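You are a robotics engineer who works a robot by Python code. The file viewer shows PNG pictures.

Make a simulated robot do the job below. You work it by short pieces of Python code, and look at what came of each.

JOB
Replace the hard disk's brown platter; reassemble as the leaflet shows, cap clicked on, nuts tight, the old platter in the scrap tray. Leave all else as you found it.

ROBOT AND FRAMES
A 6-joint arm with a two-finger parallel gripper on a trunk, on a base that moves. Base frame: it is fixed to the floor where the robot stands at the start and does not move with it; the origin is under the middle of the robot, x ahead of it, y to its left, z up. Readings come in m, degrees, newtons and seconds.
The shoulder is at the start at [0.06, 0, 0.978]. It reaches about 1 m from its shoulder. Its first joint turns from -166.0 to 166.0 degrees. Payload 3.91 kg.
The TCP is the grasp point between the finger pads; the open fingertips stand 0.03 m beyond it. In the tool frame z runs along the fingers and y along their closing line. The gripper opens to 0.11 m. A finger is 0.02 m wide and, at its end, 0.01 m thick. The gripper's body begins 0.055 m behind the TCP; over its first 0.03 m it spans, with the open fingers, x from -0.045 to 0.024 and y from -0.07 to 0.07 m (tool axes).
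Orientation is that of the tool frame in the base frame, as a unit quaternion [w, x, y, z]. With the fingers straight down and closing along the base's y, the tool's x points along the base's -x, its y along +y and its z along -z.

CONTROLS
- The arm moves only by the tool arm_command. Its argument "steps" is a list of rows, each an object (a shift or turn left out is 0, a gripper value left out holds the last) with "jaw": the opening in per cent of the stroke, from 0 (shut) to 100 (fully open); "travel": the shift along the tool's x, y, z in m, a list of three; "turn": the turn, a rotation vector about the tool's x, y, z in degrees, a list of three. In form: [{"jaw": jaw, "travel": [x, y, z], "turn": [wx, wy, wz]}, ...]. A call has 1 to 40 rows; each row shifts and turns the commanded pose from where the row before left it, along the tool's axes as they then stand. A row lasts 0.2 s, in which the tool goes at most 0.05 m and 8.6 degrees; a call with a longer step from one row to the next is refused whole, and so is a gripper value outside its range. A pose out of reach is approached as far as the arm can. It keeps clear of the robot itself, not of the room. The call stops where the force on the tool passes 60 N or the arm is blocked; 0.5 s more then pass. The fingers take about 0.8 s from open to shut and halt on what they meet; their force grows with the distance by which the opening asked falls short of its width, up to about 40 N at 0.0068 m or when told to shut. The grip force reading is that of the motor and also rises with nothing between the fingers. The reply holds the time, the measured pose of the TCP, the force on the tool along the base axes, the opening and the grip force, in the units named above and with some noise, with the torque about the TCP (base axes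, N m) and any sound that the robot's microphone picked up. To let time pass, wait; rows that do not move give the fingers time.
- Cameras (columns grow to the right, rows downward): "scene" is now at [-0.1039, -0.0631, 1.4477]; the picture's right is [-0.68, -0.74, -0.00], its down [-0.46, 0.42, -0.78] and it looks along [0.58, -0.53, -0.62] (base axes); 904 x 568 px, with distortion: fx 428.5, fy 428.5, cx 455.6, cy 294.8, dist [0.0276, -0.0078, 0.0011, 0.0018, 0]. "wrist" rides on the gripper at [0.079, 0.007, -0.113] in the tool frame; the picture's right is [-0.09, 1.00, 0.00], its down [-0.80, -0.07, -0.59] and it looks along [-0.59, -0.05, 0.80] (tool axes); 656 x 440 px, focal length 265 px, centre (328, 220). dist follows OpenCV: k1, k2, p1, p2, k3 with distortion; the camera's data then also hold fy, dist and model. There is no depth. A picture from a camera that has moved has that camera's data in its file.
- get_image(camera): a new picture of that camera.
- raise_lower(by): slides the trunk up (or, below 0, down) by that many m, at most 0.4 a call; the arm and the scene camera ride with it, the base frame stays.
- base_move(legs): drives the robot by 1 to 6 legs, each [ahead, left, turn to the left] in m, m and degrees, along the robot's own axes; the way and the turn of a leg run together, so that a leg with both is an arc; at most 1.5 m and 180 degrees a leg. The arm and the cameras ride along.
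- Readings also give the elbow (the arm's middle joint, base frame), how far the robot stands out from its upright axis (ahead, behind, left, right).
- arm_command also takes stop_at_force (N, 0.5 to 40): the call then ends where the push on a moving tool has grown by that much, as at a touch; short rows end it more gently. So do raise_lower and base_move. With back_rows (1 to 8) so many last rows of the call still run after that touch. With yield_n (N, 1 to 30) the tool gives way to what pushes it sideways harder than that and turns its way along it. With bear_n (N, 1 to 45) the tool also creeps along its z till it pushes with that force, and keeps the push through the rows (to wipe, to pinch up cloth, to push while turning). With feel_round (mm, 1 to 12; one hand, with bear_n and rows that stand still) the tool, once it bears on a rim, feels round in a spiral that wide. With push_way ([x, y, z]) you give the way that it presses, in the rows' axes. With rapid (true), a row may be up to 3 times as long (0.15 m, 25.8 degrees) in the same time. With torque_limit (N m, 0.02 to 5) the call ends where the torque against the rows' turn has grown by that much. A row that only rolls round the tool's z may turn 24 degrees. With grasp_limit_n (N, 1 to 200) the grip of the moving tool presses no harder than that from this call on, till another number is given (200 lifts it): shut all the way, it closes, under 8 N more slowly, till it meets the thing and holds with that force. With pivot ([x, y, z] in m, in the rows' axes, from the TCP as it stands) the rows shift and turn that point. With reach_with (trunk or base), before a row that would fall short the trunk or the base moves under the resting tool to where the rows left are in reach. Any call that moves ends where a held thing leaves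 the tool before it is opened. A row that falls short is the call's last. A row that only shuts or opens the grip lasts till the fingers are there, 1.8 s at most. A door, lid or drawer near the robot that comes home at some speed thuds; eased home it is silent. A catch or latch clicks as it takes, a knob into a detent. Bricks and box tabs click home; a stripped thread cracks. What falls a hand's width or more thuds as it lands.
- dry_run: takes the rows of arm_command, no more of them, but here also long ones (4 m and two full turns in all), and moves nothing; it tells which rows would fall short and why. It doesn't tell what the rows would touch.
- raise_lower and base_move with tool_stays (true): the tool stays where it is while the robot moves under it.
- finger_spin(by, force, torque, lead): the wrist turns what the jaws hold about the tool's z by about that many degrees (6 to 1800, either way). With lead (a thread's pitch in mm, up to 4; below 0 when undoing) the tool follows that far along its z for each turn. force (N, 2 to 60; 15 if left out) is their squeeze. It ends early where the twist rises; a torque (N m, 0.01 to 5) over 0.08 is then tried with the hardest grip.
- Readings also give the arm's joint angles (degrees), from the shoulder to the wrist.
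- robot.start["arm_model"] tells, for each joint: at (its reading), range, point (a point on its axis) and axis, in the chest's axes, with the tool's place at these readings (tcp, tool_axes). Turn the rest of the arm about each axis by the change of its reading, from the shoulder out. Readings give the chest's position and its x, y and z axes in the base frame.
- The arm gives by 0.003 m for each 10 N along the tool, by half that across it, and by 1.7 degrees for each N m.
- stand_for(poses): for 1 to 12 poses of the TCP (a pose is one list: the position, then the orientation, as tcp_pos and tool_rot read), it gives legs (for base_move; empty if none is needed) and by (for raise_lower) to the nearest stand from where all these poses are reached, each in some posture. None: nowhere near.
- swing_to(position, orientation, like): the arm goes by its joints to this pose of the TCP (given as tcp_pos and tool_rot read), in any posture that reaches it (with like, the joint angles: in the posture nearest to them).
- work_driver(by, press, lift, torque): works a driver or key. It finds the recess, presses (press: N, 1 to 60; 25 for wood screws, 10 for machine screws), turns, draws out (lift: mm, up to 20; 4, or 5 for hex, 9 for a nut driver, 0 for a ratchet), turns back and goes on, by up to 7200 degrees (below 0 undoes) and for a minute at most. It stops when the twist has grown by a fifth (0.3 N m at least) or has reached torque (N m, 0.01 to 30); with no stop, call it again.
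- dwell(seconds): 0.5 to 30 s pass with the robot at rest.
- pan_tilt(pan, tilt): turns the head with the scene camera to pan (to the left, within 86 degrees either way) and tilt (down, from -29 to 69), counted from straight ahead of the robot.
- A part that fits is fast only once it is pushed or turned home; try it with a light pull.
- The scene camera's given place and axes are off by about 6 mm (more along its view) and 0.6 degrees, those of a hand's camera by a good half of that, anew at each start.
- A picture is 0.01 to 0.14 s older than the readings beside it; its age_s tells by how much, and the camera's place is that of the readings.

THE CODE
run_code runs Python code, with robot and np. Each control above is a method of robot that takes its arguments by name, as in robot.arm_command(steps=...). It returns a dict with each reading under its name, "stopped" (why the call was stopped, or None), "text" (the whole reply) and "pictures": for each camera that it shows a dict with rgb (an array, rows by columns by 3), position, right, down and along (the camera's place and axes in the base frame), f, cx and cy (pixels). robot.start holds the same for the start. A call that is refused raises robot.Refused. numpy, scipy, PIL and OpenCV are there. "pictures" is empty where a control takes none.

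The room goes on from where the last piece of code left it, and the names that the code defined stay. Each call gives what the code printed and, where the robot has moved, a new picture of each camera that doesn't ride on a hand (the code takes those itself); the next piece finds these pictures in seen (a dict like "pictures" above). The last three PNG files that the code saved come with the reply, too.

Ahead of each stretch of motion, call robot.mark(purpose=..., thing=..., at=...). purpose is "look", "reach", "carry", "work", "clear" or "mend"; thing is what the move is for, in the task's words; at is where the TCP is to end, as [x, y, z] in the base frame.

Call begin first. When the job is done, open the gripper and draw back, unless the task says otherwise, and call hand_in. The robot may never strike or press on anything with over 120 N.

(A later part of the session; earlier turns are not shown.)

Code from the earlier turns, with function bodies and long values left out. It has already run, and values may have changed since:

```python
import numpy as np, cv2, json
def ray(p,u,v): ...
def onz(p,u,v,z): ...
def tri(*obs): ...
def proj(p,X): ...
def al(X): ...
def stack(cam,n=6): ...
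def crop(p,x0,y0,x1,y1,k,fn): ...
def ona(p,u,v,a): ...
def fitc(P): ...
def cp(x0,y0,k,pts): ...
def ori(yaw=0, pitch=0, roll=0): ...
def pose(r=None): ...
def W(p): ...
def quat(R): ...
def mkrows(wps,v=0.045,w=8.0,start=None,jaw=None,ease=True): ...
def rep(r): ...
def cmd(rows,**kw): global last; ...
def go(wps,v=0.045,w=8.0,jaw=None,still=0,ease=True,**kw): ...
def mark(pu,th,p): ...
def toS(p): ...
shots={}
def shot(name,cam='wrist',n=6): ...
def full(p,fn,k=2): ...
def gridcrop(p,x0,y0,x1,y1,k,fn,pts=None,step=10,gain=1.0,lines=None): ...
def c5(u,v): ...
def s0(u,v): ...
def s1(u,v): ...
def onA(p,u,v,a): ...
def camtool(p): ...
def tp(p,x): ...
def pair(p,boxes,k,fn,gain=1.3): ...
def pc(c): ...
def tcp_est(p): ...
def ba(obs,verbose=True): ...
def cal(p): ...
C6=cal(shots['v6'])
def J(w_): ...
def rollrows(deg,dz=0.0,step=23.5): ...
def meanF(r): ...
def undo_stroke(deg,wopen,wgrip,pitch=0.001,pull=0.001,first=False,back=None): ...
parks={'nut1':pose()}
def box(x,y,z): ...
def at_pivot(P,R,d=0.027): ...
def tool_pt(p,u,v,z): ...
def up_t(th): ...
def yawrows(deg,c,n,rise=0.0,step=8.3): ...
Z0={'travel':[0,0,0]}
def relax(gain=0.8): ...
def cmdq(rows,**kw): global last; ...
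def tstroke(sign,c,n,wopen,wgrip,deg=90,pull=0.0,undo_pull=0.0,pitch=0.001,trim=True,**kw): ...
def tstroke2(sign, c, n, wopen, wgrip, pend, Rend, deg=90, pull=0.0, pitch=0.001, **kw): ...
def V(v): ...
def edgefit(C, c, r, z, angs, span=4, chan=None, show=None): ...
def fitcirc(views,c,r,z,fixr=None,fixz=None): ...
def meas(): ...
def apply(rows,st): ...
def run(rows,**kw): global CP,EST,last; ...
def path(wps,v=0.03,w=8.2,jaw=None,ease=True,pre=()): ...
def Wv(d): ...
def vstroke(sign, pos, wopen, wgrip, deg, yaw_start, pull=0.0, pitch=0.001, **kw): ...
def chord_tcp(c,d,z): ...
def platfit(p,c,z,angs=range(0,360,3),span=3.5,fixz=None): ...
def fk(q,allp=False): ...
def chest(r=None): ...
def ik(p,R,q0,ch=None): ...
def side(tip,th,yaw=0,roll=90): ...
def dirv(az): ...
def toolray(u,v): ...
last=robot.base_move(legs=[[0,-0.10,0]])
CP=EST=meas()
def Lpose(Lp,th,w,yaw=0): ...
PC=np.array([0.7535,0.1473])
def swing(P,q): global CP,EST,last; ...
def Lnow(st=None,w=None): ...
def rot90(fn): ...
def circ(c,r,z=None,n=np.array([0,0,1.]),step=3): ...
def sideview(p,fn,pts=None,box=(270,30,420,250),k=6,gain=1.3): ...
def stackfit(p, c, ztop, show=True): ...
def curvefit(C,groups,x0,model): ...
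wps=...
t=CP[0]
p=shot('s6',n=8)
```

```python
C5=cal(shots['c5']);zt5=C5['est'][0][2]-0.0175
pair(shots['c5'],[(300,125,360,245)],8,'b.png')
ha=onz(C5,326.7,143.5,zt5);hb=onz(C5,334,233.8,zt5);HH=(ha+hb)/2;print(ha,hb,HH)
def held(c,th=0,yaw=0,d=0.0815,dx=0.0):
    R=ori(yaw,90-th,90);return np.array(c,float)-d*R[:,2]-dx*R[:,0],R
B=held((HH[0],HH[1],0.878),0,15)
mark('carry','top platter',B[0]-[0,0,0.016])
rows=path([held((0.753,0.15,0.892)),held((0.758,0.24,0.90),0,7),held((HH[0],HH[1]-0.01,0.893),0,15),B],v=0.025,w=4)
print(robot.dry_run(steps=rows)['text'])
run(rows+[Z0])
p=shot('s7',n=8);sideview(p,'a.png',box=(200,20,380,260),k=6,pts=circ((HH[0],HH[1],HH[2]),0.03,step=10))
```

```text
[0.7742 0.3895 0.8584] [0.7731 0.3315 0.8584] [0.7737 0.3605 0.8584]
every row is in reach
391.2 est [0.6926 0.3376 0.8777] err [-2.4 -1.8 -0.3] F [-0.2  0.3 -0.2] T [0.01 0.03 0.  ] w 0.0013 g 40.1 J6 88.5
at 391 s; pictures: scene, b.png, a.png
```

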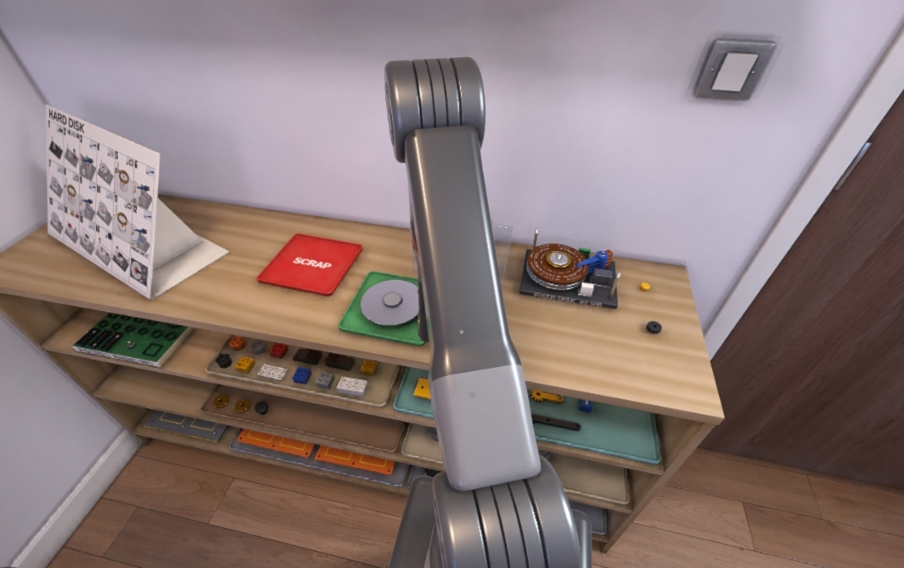

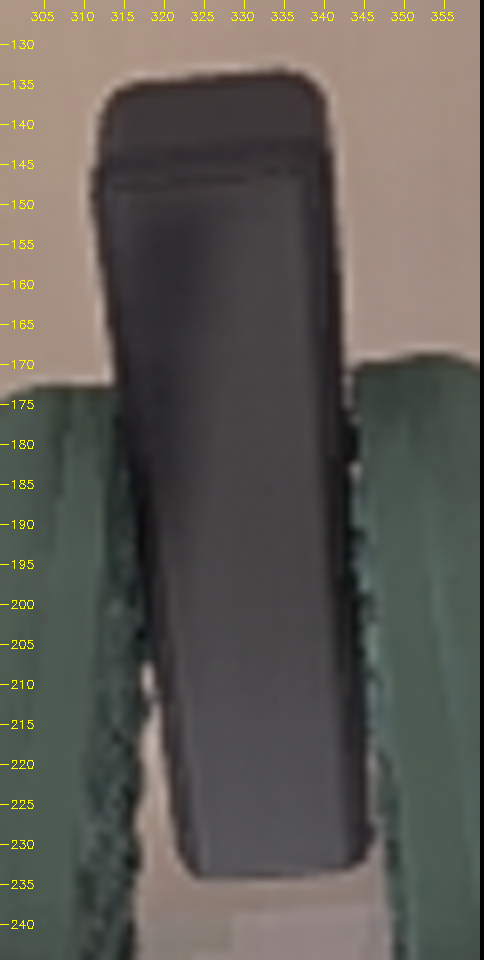

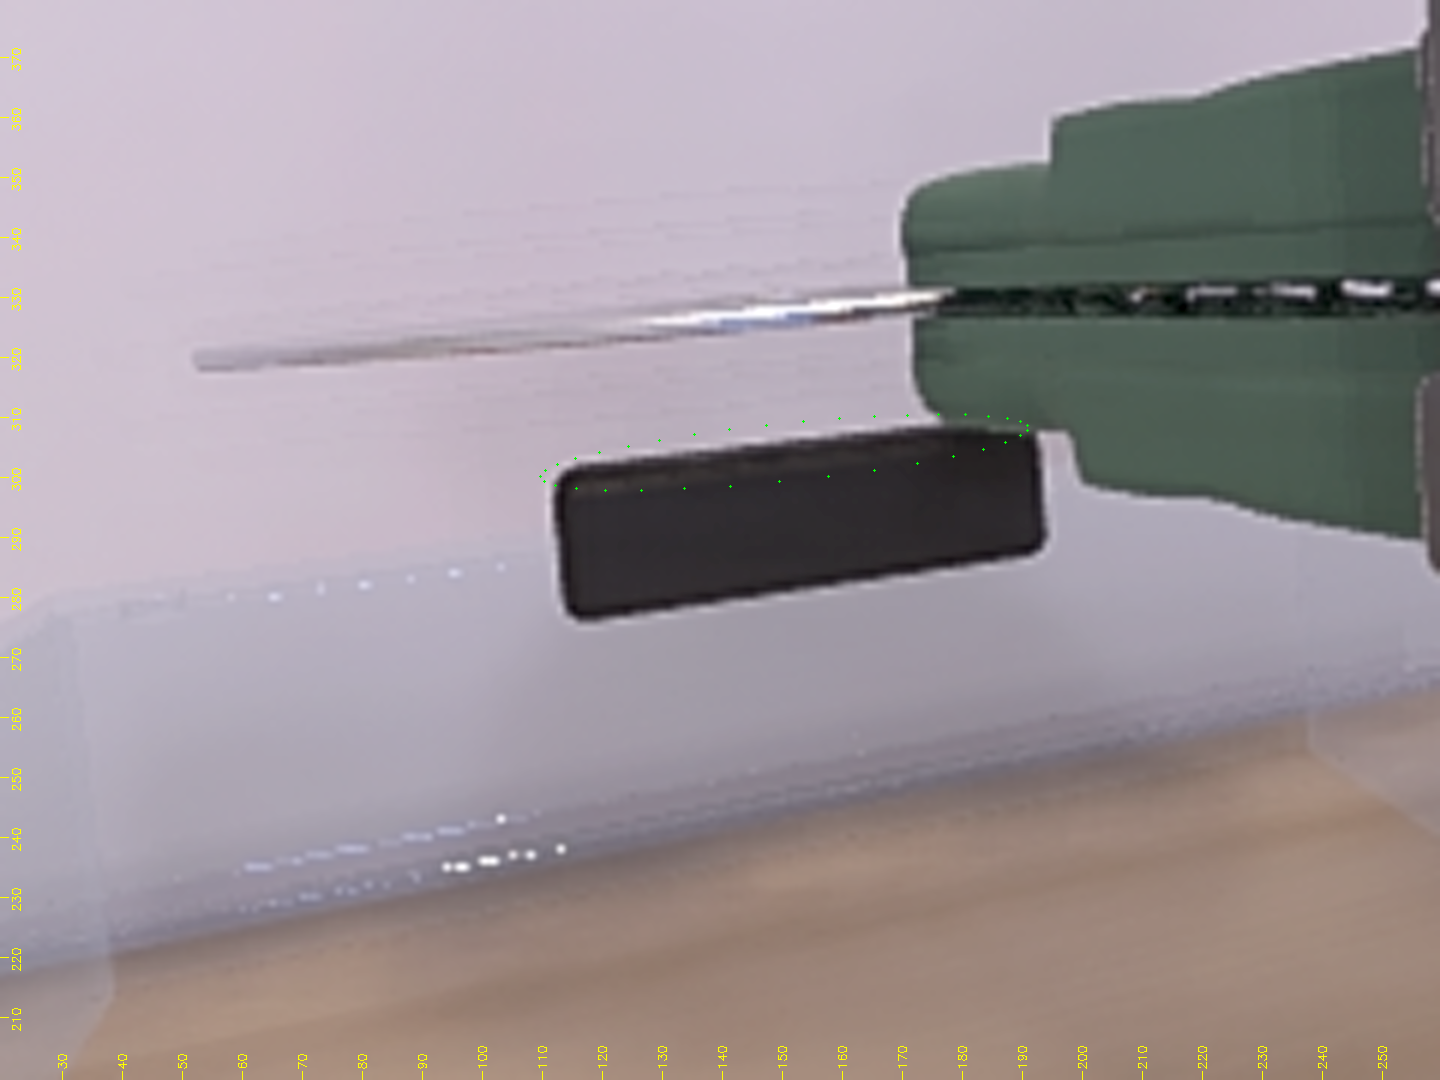

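```python
run([Wv((0.0008,0.0006,-0.005)),Wv((0.0004,0.0003,-0.005)),Wv((0,0,-0.003))]+[Wv((0,0,-0.0012))]*9+[Wv((0,0,-0.0001))],stop_at_force=2,back_rows=1)
parks['top']=EST
p=shot('s8',n=6);sideview(p,'a.png',box=(260,20,380,260),k=6)
```

```text
393.8 est [0.6951 0.3394 0.8604] err [-0.2 -0.3  6.4] F [-0.1 -0.3  0.9] T [-0.   -0.01 -0.02] w 0.0013 g 39.7 J6 88.8  ['a touch in row 9; it went on from row 13']
at 394 s; pictures: scene, a.png
```

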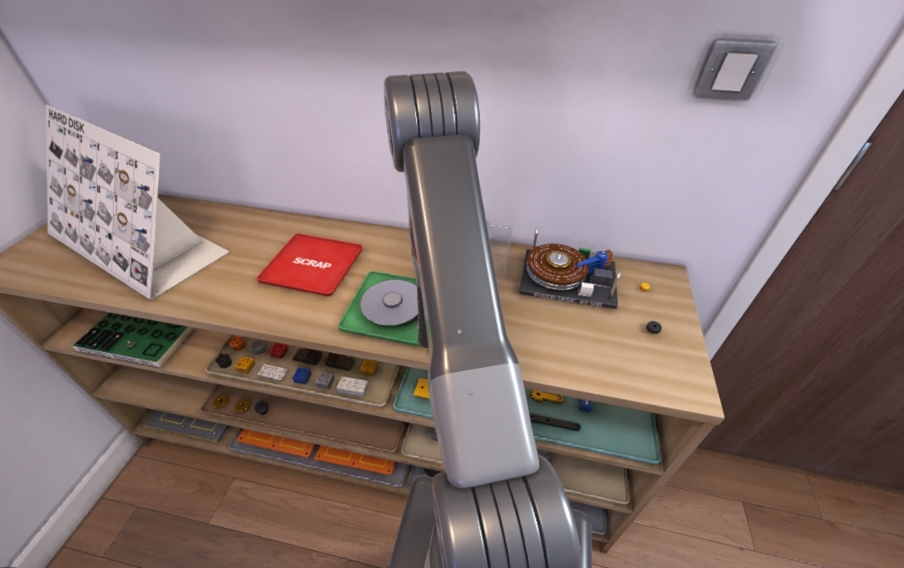

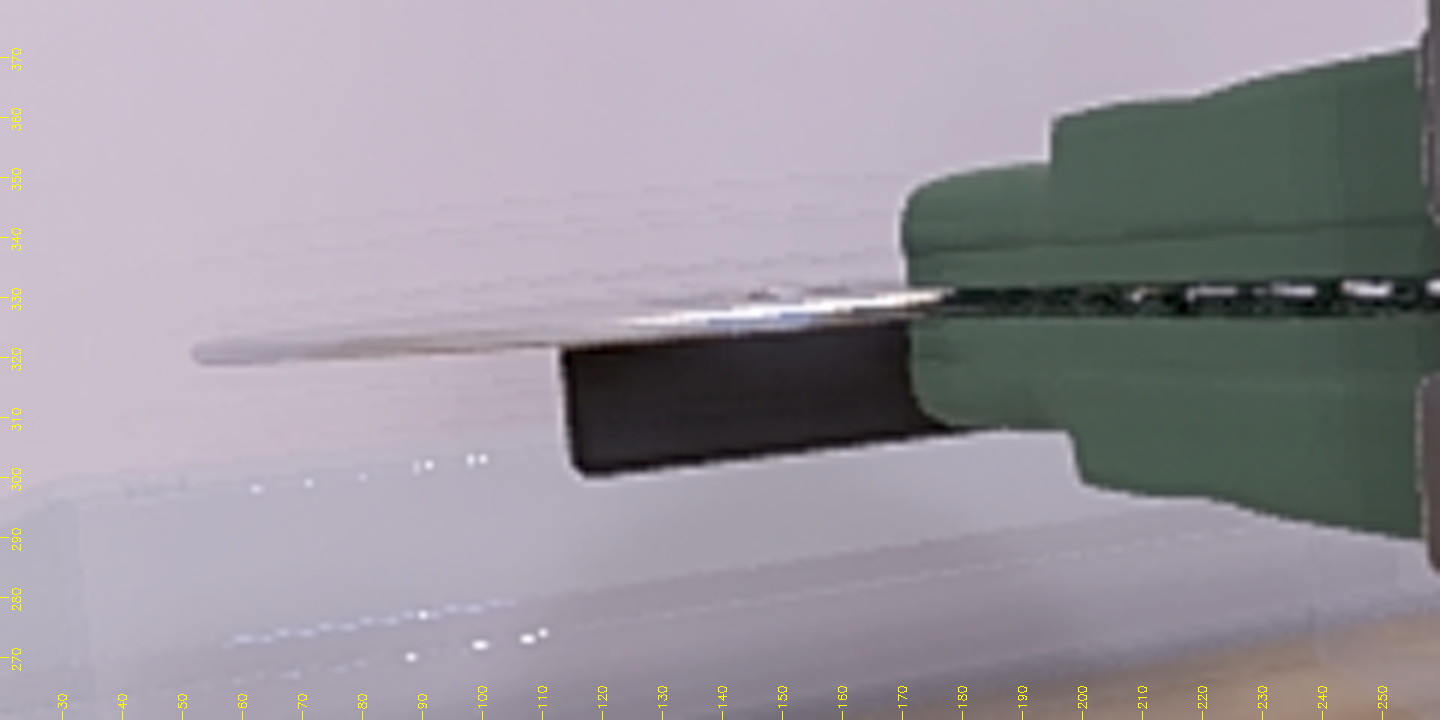

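```python
mark('clear','top platter',CP[0]-0.04*CP[1][:,2])
run([{'jaw':J(0.007)},V((0,0.0005,-0.005)),V((0,0,-0.012)),V((0,0,-0.015)),V((0,0,-0.008))],stop_at_force=4)
p=shot('s9',n=6);sideview(p,'a.png',box=(260,20,380,260),k=6)
Sn=toS(stack('scene',6));crop(Sn,510,220,640,320,10,'b.png')
```

```text
396.3 est [0.6573 0.3292 0.8611] err [0.9 0.1 0.1] F [-0.9 -0.  -0.4] T [ 0.01 -0.03 -0.01] w 0.0063 g 0.0 J6 89.7
at 396 s; pictures: scene, a.png, b.png
```

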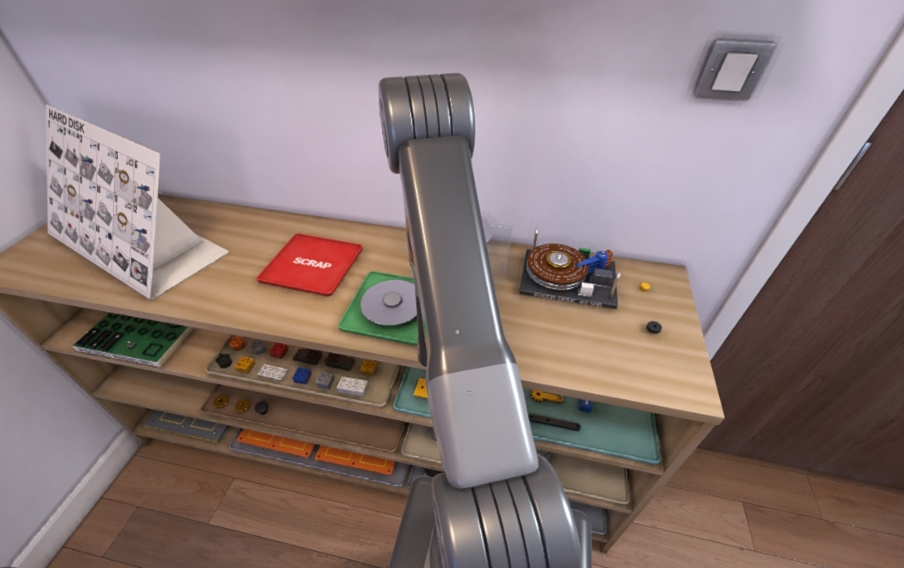

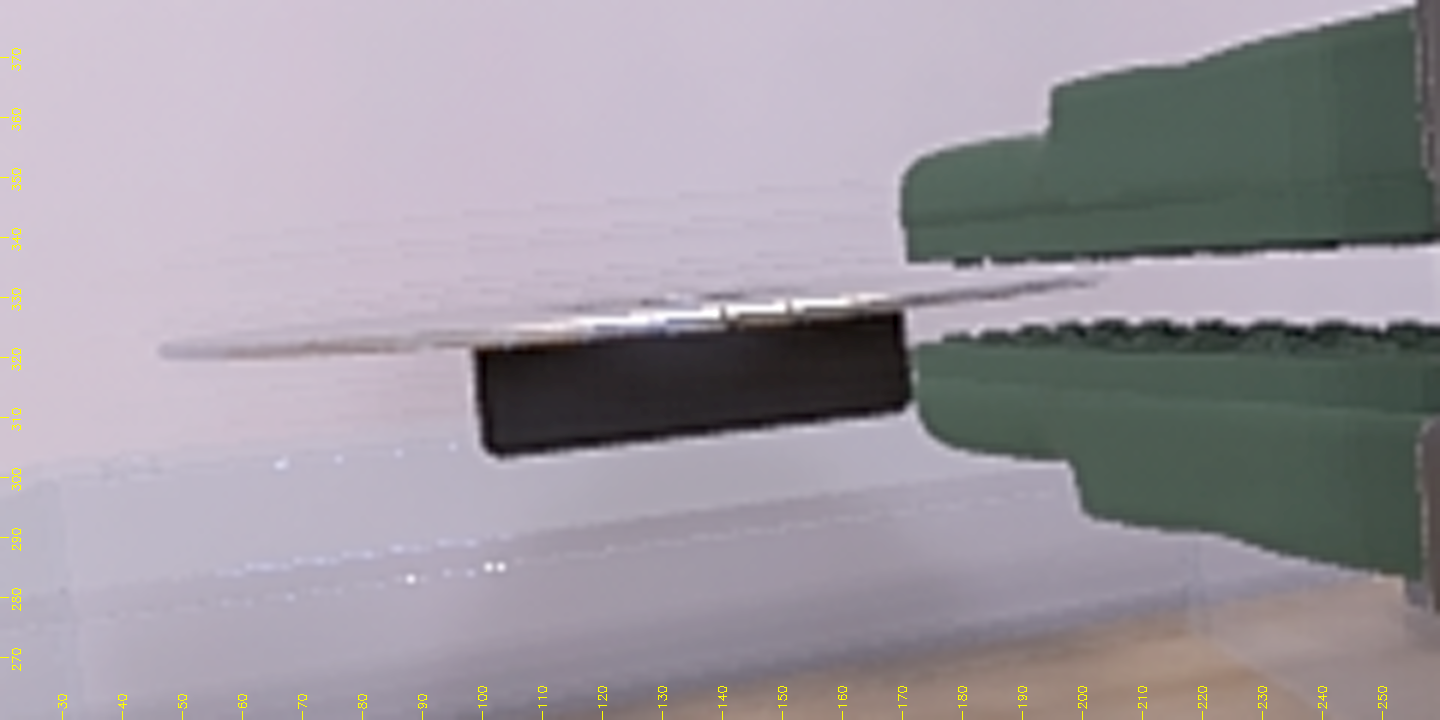

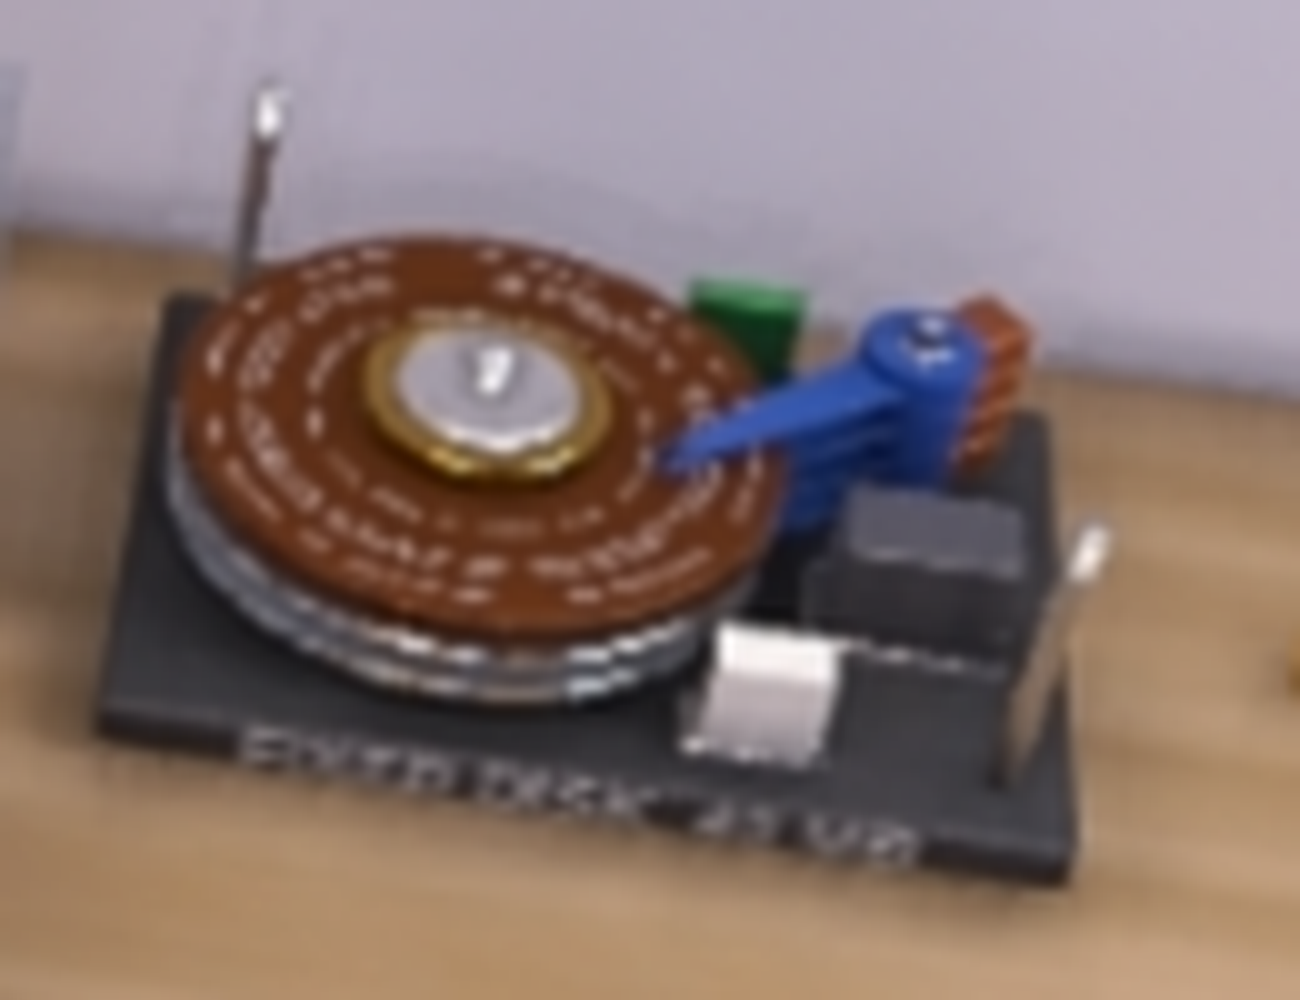

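```python
Cy5=cal(shots['y5']);Ck3=cal(shots['k3']);Cy1=cal(shots['y1'])
print('pcb',tri((Cy5,380.3,173.8),(C6,137,112.5)),tri((Cy5,414,172.3),(C6,129.5,142)),tri((Cy5,414,172.3),(C6,139.5,148.5)),tri((Cy5,380.3,173.8),(C6,148,118)))
print('pin',onz(Cy5,354.3,163.3,0.842),onz(Cy5,353.5,158.5,0.835))
e1=[onz(Cy5,357,138.5,0.8315),onz(Cy5,394,108.8,0.8315)];e2=[onz(Cy5,372.5,153.5,0.8315),onz(Cy5,395,131,0.8315)]
for e in(e1,e2):print(e,np.degrees(np.arctan2(*(e[1]-e[0])[[1,0]])))
print('tip',onz(Sn,*cp(510,220,10,[(665,468)])[0],0.83),onz(Sn,*cp(510,220,10,[(925,340)])[0],0.835))
PV=np.array([0.7882,0.0553]);YA=-53;TA=6
hov=at_pivot((*PV,0.868),ori(YA,TA))
mid=at_pivot((0.70,0.09,0.90),ori(YA+10,15))
def jsim(P,q0=None,guess=None):
    q0=np.array(last['joint angles']) if q0 is None else q0
    q1,e=ik(*P,guess);print(q1.round(0),round(e,2));c,cR=chest()
    for s_ in np.linspace(0,1,9):
        p_,R_=fk(q0+(q1-q0)*s_);print('  tip',(c+cR@(p_+0.03*R_[:,2])).round(3),'cam',(c+cR@(p_+R_@np.array([0.09,0,-0.12]))).round(3),'rail',(c+cR@(p_+R_@np.array([0,-0.054,-0.06]))).round(3))
    return q1
q1=jsim(mid,guess=[5,45,0,70,0,60,45])
```

```text
pcb (array([0.8153, 0.0792, 0.8174]), [0.003091208266025233, 0.0030912082660249068]) (array([0.8178, 0.1072, 0.8133]), [0.002231556790571016, 0.00223155679057093]) (array([0.8093, 0.1028, 0.823 ]), [7.539620281695093e-05, 7.539620281686573e-05]) (array([0.8089, 0.077 , 0.8231]), [0.0004527140519803329, 0.00045271405198021517])
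pin [0.7872 0.0554 0.842 ] [0.7873 0.0554 0.835 ]
[array([0.7745, 0.0584, 0.8315]), array([0.757 , 0.0818, 0.8315])] 126.7599102944617
[array([0.7864, 0.0691, 0.8315]), array([0.7714, 0.0835, 0.8315])] 135.9695810796893
tip [0.7379 0.1148 0.83  ] [0.7868 0.0609 0.835 ]
[  1.  37.   0.  85. -14.  46.  50.] 0.0
  tip [0.687 0.338 0.861] cam [0.519 0.386 0.861] rail [0.6   0.315 0.807]
  tip [0.718 0.331 0.836] cam [0.551 0.38  0.856] rail [0.624 0.302 0.799]
  tip [0.742 0.318 0.819] cam [0.578 0.367 0.856] rail [0.644 0.283 0.799]
  tip [0.757 0.298 0.808] cam [0.599 0.348 0.863] rail [0.66  0.259 0.808]
  tip [0.765 0.269 0.806] cam [0.614 0.322 0.877] rail [0.67  0.228 0.825]
  tip [0.764 0.232 0.813] cam [0.623 0.29  0.899] rail [0.675 0.192 0.852]
  tip [0.753 0.188 0.831] cam [0.625 0.253 0.93 ] rail [0.673 0.151 0.887]
  tip [0.732 0.14  0.858] cam [0.62  0.214 0.97 ] rail [0.664 0.108 0.932]
  tip [0.701 0.089 0.897] cam [0.609 0.175 1.019] rail [0.647 0.066 0.984]
at 396 s; pictures: none, as the robot has not moved
```

```python
YA=-48.7
hov=at_pivot((0.7875,0.0554,0.872),ori(YA,TA))
m1=side((0.67,0.17,0.925),32,0)
qa,_=ik(*m1,[0,40,0,115,0,-30,90]);print(qa)
q1=jsim(hov,q0=qa,guess=[5,45,0,70,0,60,45])
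```

```text
[ -5.0209  28.0771   0.     117.0517  10.3335 -23.4681  83.1981]
[ 6. 53.  0. 59. -4. 64. 44.] 0.0
  tip [0.67  0.17  0.925] cam [0.543 0.26  1.004] rail [0.565 0.17  0.927]
  tip [0.7   0.168 0.907] cam [0.576 0.256 0.995] rail [0.596 0.162 0.921]
  tip [0.726 0.162 0.892] cam [0.606 0.247 0.987] rail [0.625 0.15  0.919]
  tip [0.747 0.152 0.88 ] cam [0.632 0.235 0.983] rail [0.651 0.134 0.919]
  tip [0.764 0.138 0.871] cam [0.655 0.22  0.981] rail [0.675 0.116 0.922]
  tip [0.776 0.121 0.865] cam [0.675 0.201 0.983] rail [0.695 0.096 0.927]
  tip [0.784 0.101 0.863] cam [0.692 0.18  0.988] rail [0.714 0.074 0.935]
  tip [0.788 0.079 0.864] cam [0.706 0.158 0.997] rail [0.729 0.051 0.946]
  tip [0.788 0.055 0.869] cam [0.718 0.134 1.009] rail [0.741 0.027 0.959]
at 396 s; pictures: none, as the robot has not moved
```

```python
hov=at_pivot((0.7875,0.0554,0.878),ori(YA,TA));q1,_=ik(*hov,q1)
mark('reach','head arm',hov[0])
run(path([side((0.672,0.30,0.895),8,11),m1],v=0.035,w=7,jaw=0.04))
swing(hov,q1)
g=at_pivot((0.7875,0.0554,0.848),ori(YA,TA))
run(path([g],v=0.015))
p=shot('a1');full(p,'a.png',2);gridcrop(p,270,30,400,230,5,'b.png',gain=1.3);print(last['stands out'])
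```

```text
398.7 est [0.6462 0.1711 0.9399] err [ 1.6  1.1 -1. ] F [-0.8 -1.   0.1] T [-0.03  0.01  0.02] w 0.0403 g 0.1 J6 83.7  
t 401.9 p [0.7853 0.0578 0.9048] x [-0.659  0.745 -0.102] z [ 0.067 -0.077 -0.995] F [ 0.5 -0.8 -0.1] T [-0.01  0.02 -0.01] w 0.0403 g 0.0 J [6.0, 52.3, 0.0, 58.6, -4.4, 64.8, 44.1] stop None
402.6 est [0.7877 0.0576 0.8757] err [2.1 0.1 0.9] F [-0.  -0.4  0.3] T [-0.04 -0.03  0.01] w 0.0403 g 0.0 J6 44.4  
[0.75, 0.28, 0.28, 0.28]
at 403 s; pictures: scene, a.png, b.png
```

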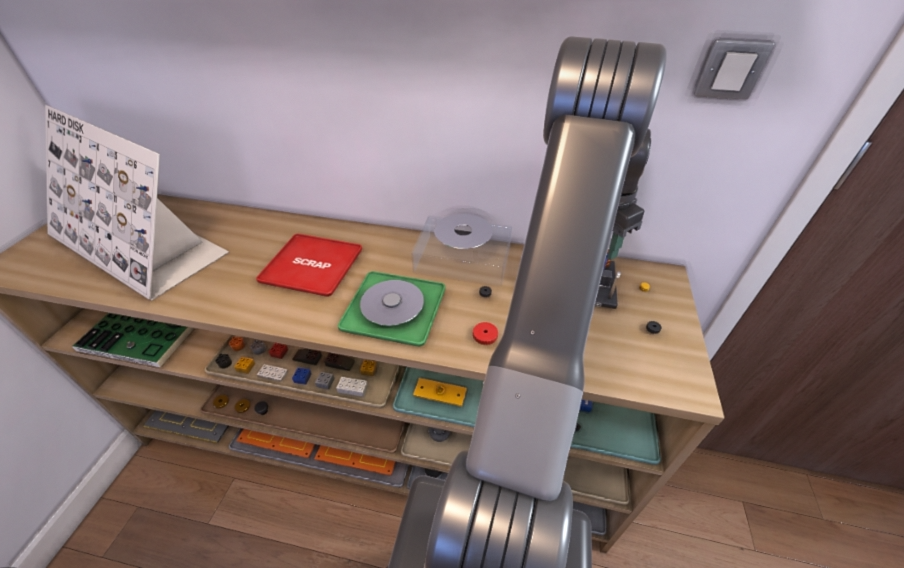

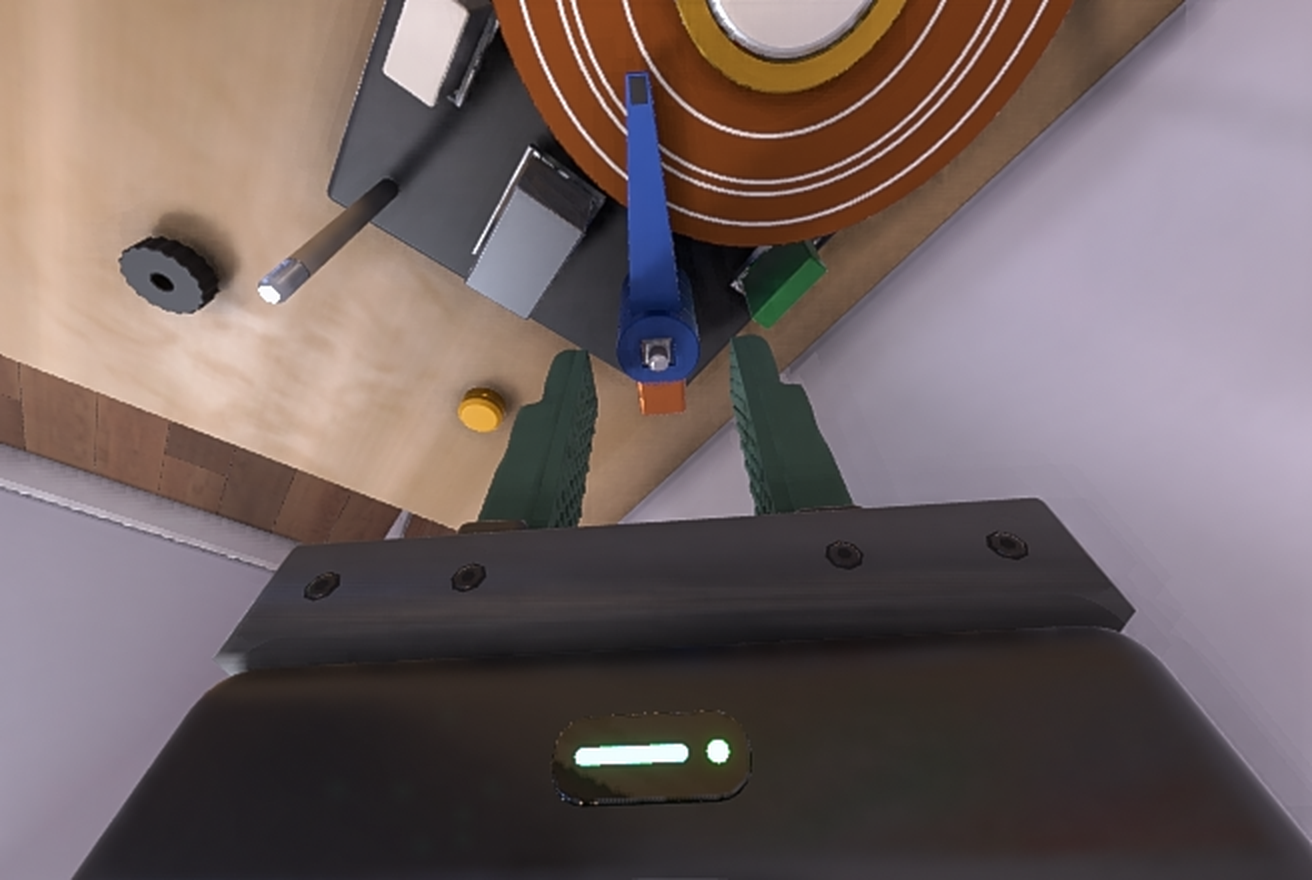

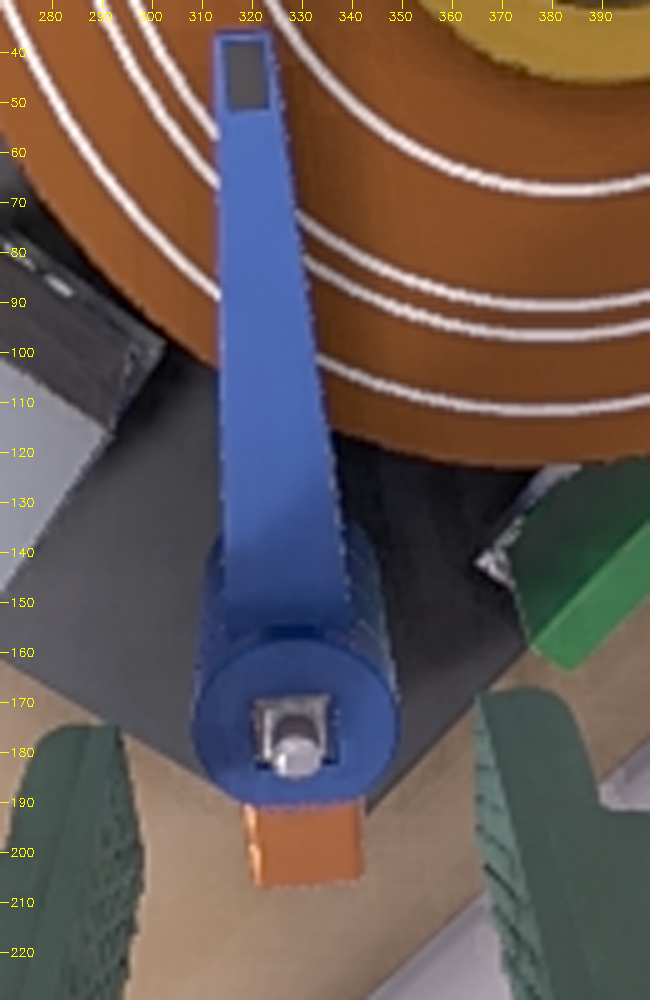

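```python
def armpose(p,boss,tip,zb):
    C=cal(p);b=onz(C,*boss,zb);t_=onz(C,*tip,zb-0.003);az=np.degrees(np.arctan2(t_[1]-b[1],t_[0]-b[0]))
    R=C['est'][1];print('boss',b,'az',round(az,2),'tool az',round(np.degrees(np.arctan2(R[1,0],R[0,0])),2),'tool',R.T@(b-C['est'][0]));return b,az
b,az=armpose(shots['a1'],(328.8,175.8),(318.2,36),0.835)
g=at_pivot((b[0],b[1],0.8305),ori(az-180,TA))
# go by the offset seen in the picture
CP=EST
mark('reach','head arm',g[0])
run(path([g],v=0.008,jaw=0.036)+[Z0],stop_at_force=4)
p=shot('a2');gridcrop(p,270,20,400,240,5,'b.png',gain=1.3)
```

```text
boss [0.789  0.0549 0.835 ] az 130.34 tool az 131.54 tool [ 0.0012 -0.0007  0.0408]
403.7 est [0.786  0.057  0.8555] err [-1.2 -0.1 -1.9] F [-0.7  0.   0. ] T [-0.02  0.    0.  ] w 0.0363 g 0.1 J6 46.6
at 404 s; pictures: scene, b.png
```

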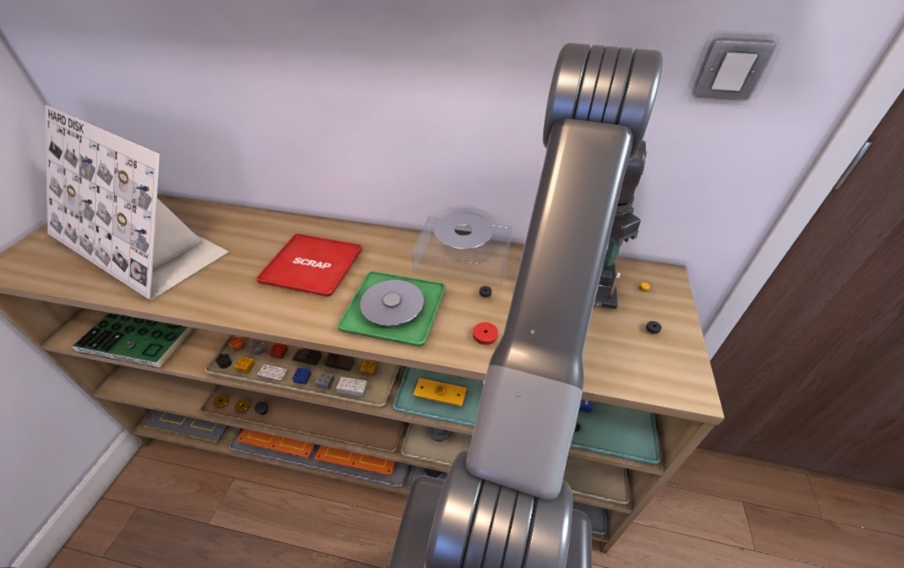

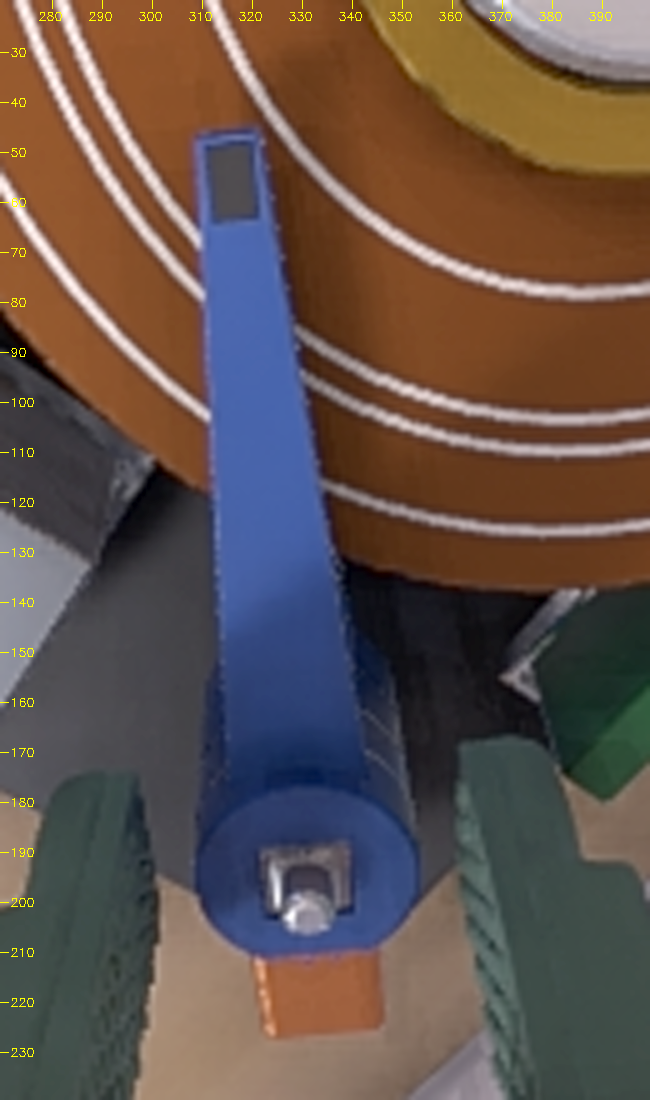

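```python
na=up_t(TA)
b,az=armpose(shots['a2'],(331.2,195.6),(315.2,45.5),0.835)
run([V(na*0.002),Z0,{'jaw':J(0.019)},Z0,Z0])
p=shot('a3');gridcrop(p,270,20,400,240,5,'a.png',gain=1.3);arm0=EST
APK=np.array([0.585,-0.045])
mark('carry','head arm',(*APK,0.814))
r=run([V(na*0.002)]*3+[V(na*0.003)]*3+[V(na*0.004)]*2+[Z0],stop_at_force=8)
p=shot('a4');gridcrop(p,270,20,400,240,5,'b.png',gain=1.3)
```

```text
boss [0.7886 0.0545 0.835 ] az 130.3 tool az 129.95 tool [-0.0013  0.0004  0.0207]
405.4 est [0.7867 0.0563 0.8592] err [-0.1 -0.7  0.5] F [-0.2 -0.1 -0.3] T [-0.03  0.02  0.01] w 0.0243 g 31.7 J6 46.5  
407.4 est [0.7867 0.0572 0.8826] err [-0.   0.4  0.7] F [-0.5  0.9 -0.4] T [-0.03  0.04 -0.04] w 0.0243 g 31.4 J6 46.2
at 407 s; pictures: scene, a.png, b.png
```

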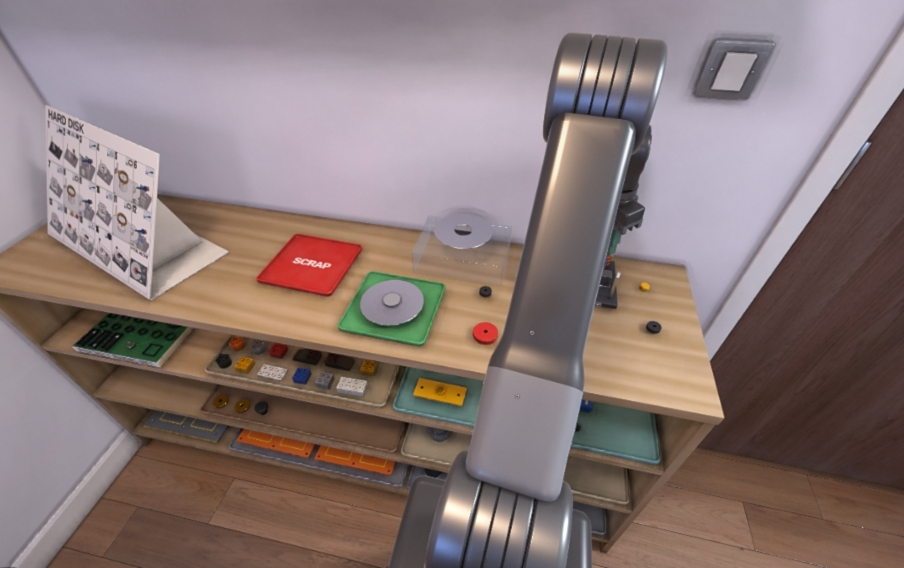

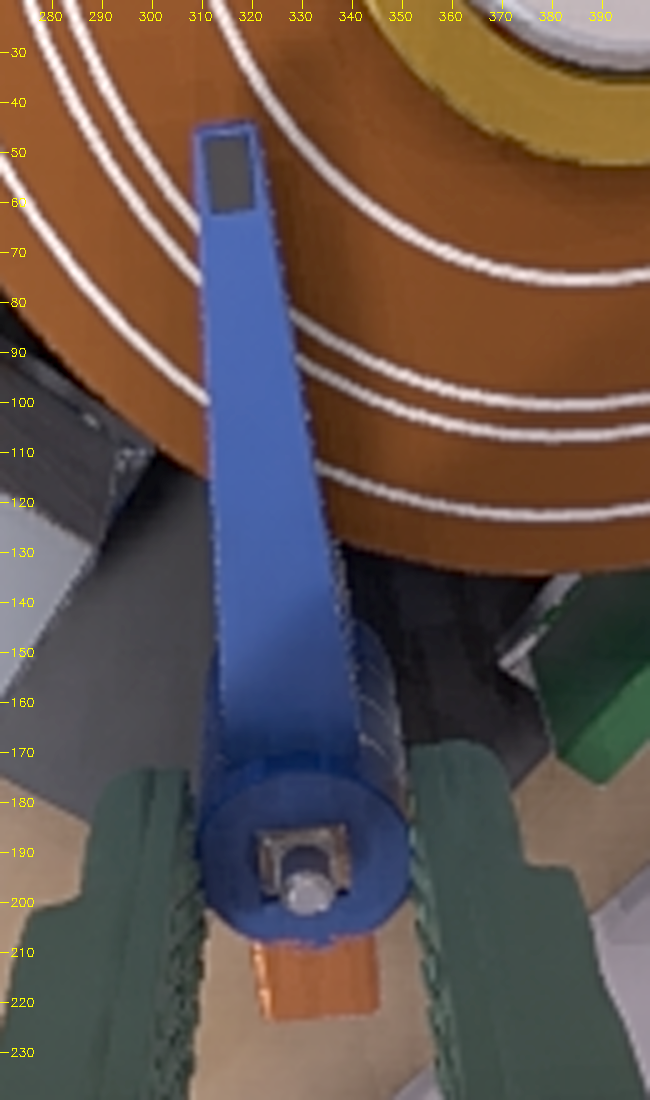

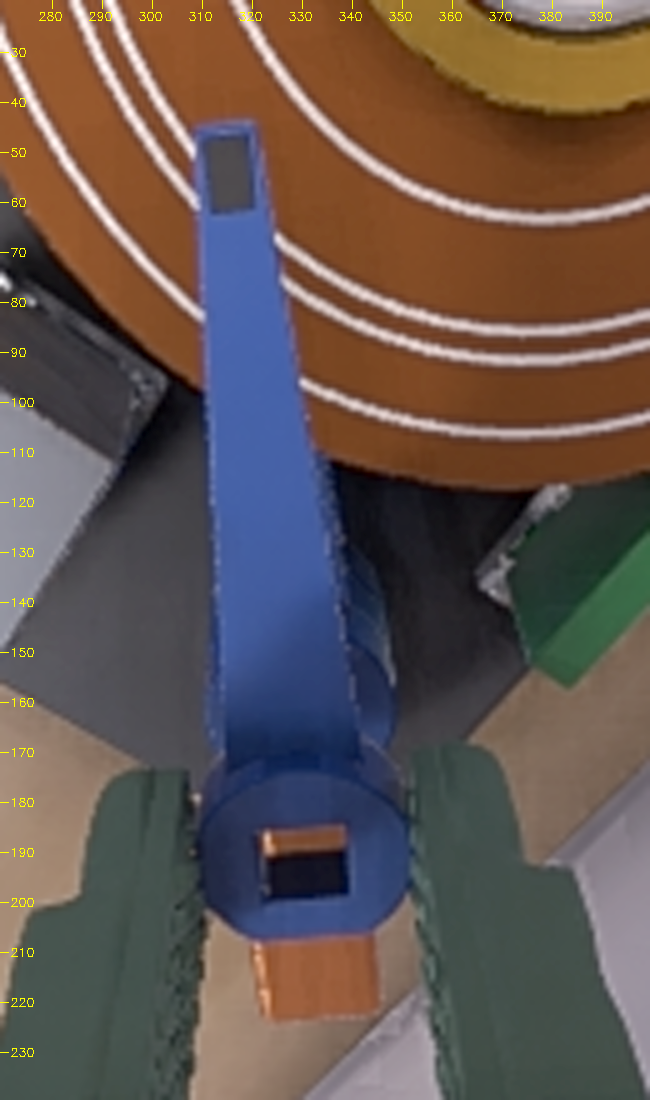

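```python
RA=ori(az-180,TA);APK=np.array([0.575,-0.06])
run(path([((0.78,0.052,0.915),RA),((0.66,-0.02,0.915),RA),((0.585,-0.055,0.87),RA),((*APK,0.85),RA),((*APK,0.826),RA)],v=0.03))
run([V(-na*0.003)]*2+[V(-na*0.0015)]*8+[V(-na*0.0002)],stop_at_force=3,back_rows=1)
parks['arm']=EST;p=shot('a5');gridcrop(p,270,20,400,240,5,'a.png',gain=1.3)
mark('clear','head arm',(*APK,0.86))
run(path([((*APK,0.86),RA)],v=0.025,ease=False,pre=[{'jaw':J(0.038)}]))
p=shot('a6');gridcrop(p,270,0,400,220,5,'b.png',gain=1.3)
mark('reach','spacer ring',(*PC,0.885))
run(path([((0.62,0.0,0.915),ori(-35,4)),((0.735,0.135,0.915),ori(-3)),((0.754,0.1474,0.885),ori(0))],jaw=0.066,v=0.035))
p=shot('g1');full(p,'c.png',2);P,Pt=platfit(p,PC,0.826)
```

```text
410.1 est [ 0.5737 -0.0576  0.8248] err [-1.3  2.4 -1.2] F [0.9 0.4 0.3] T [-0.01 -0.04 -0.01] w 0.0243 g 31.8 J6 29.6  
412.7 est [ 0.5742 -0.0599  0.811 ] err [-0.4 -0.8  3.6] F [ 0.6  0.2 -0.6] T [-0.01 -0.02  0.  ] w 0.0243 g 31.5 J6 29.7  ['a touch in row 9; it went on from row 11']
414.4 est [ 0.5745 -0.058   0.8596] err [-0.5  2.  -0.4] F [ 0.2 -0.5 -0.1] T [0. 0. 0.] w 0.0384 g 0.0 J6 29.7  
416.7 est [0.7541 0.1468 0.8843] err [ 0.1 -0.6 -0.7] F [ 0.1 -0.  -0.3] T [-0.   -0.01 -0.01] w 0.0657 g 0.2 J6 0.7  
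platter [0.7542 0.1478 0.8261] tool [-0.0002  0.0009  0.0582] n 92 res 0.22
at 417 s; pictures: scene, a.png, b.png, c.png
```

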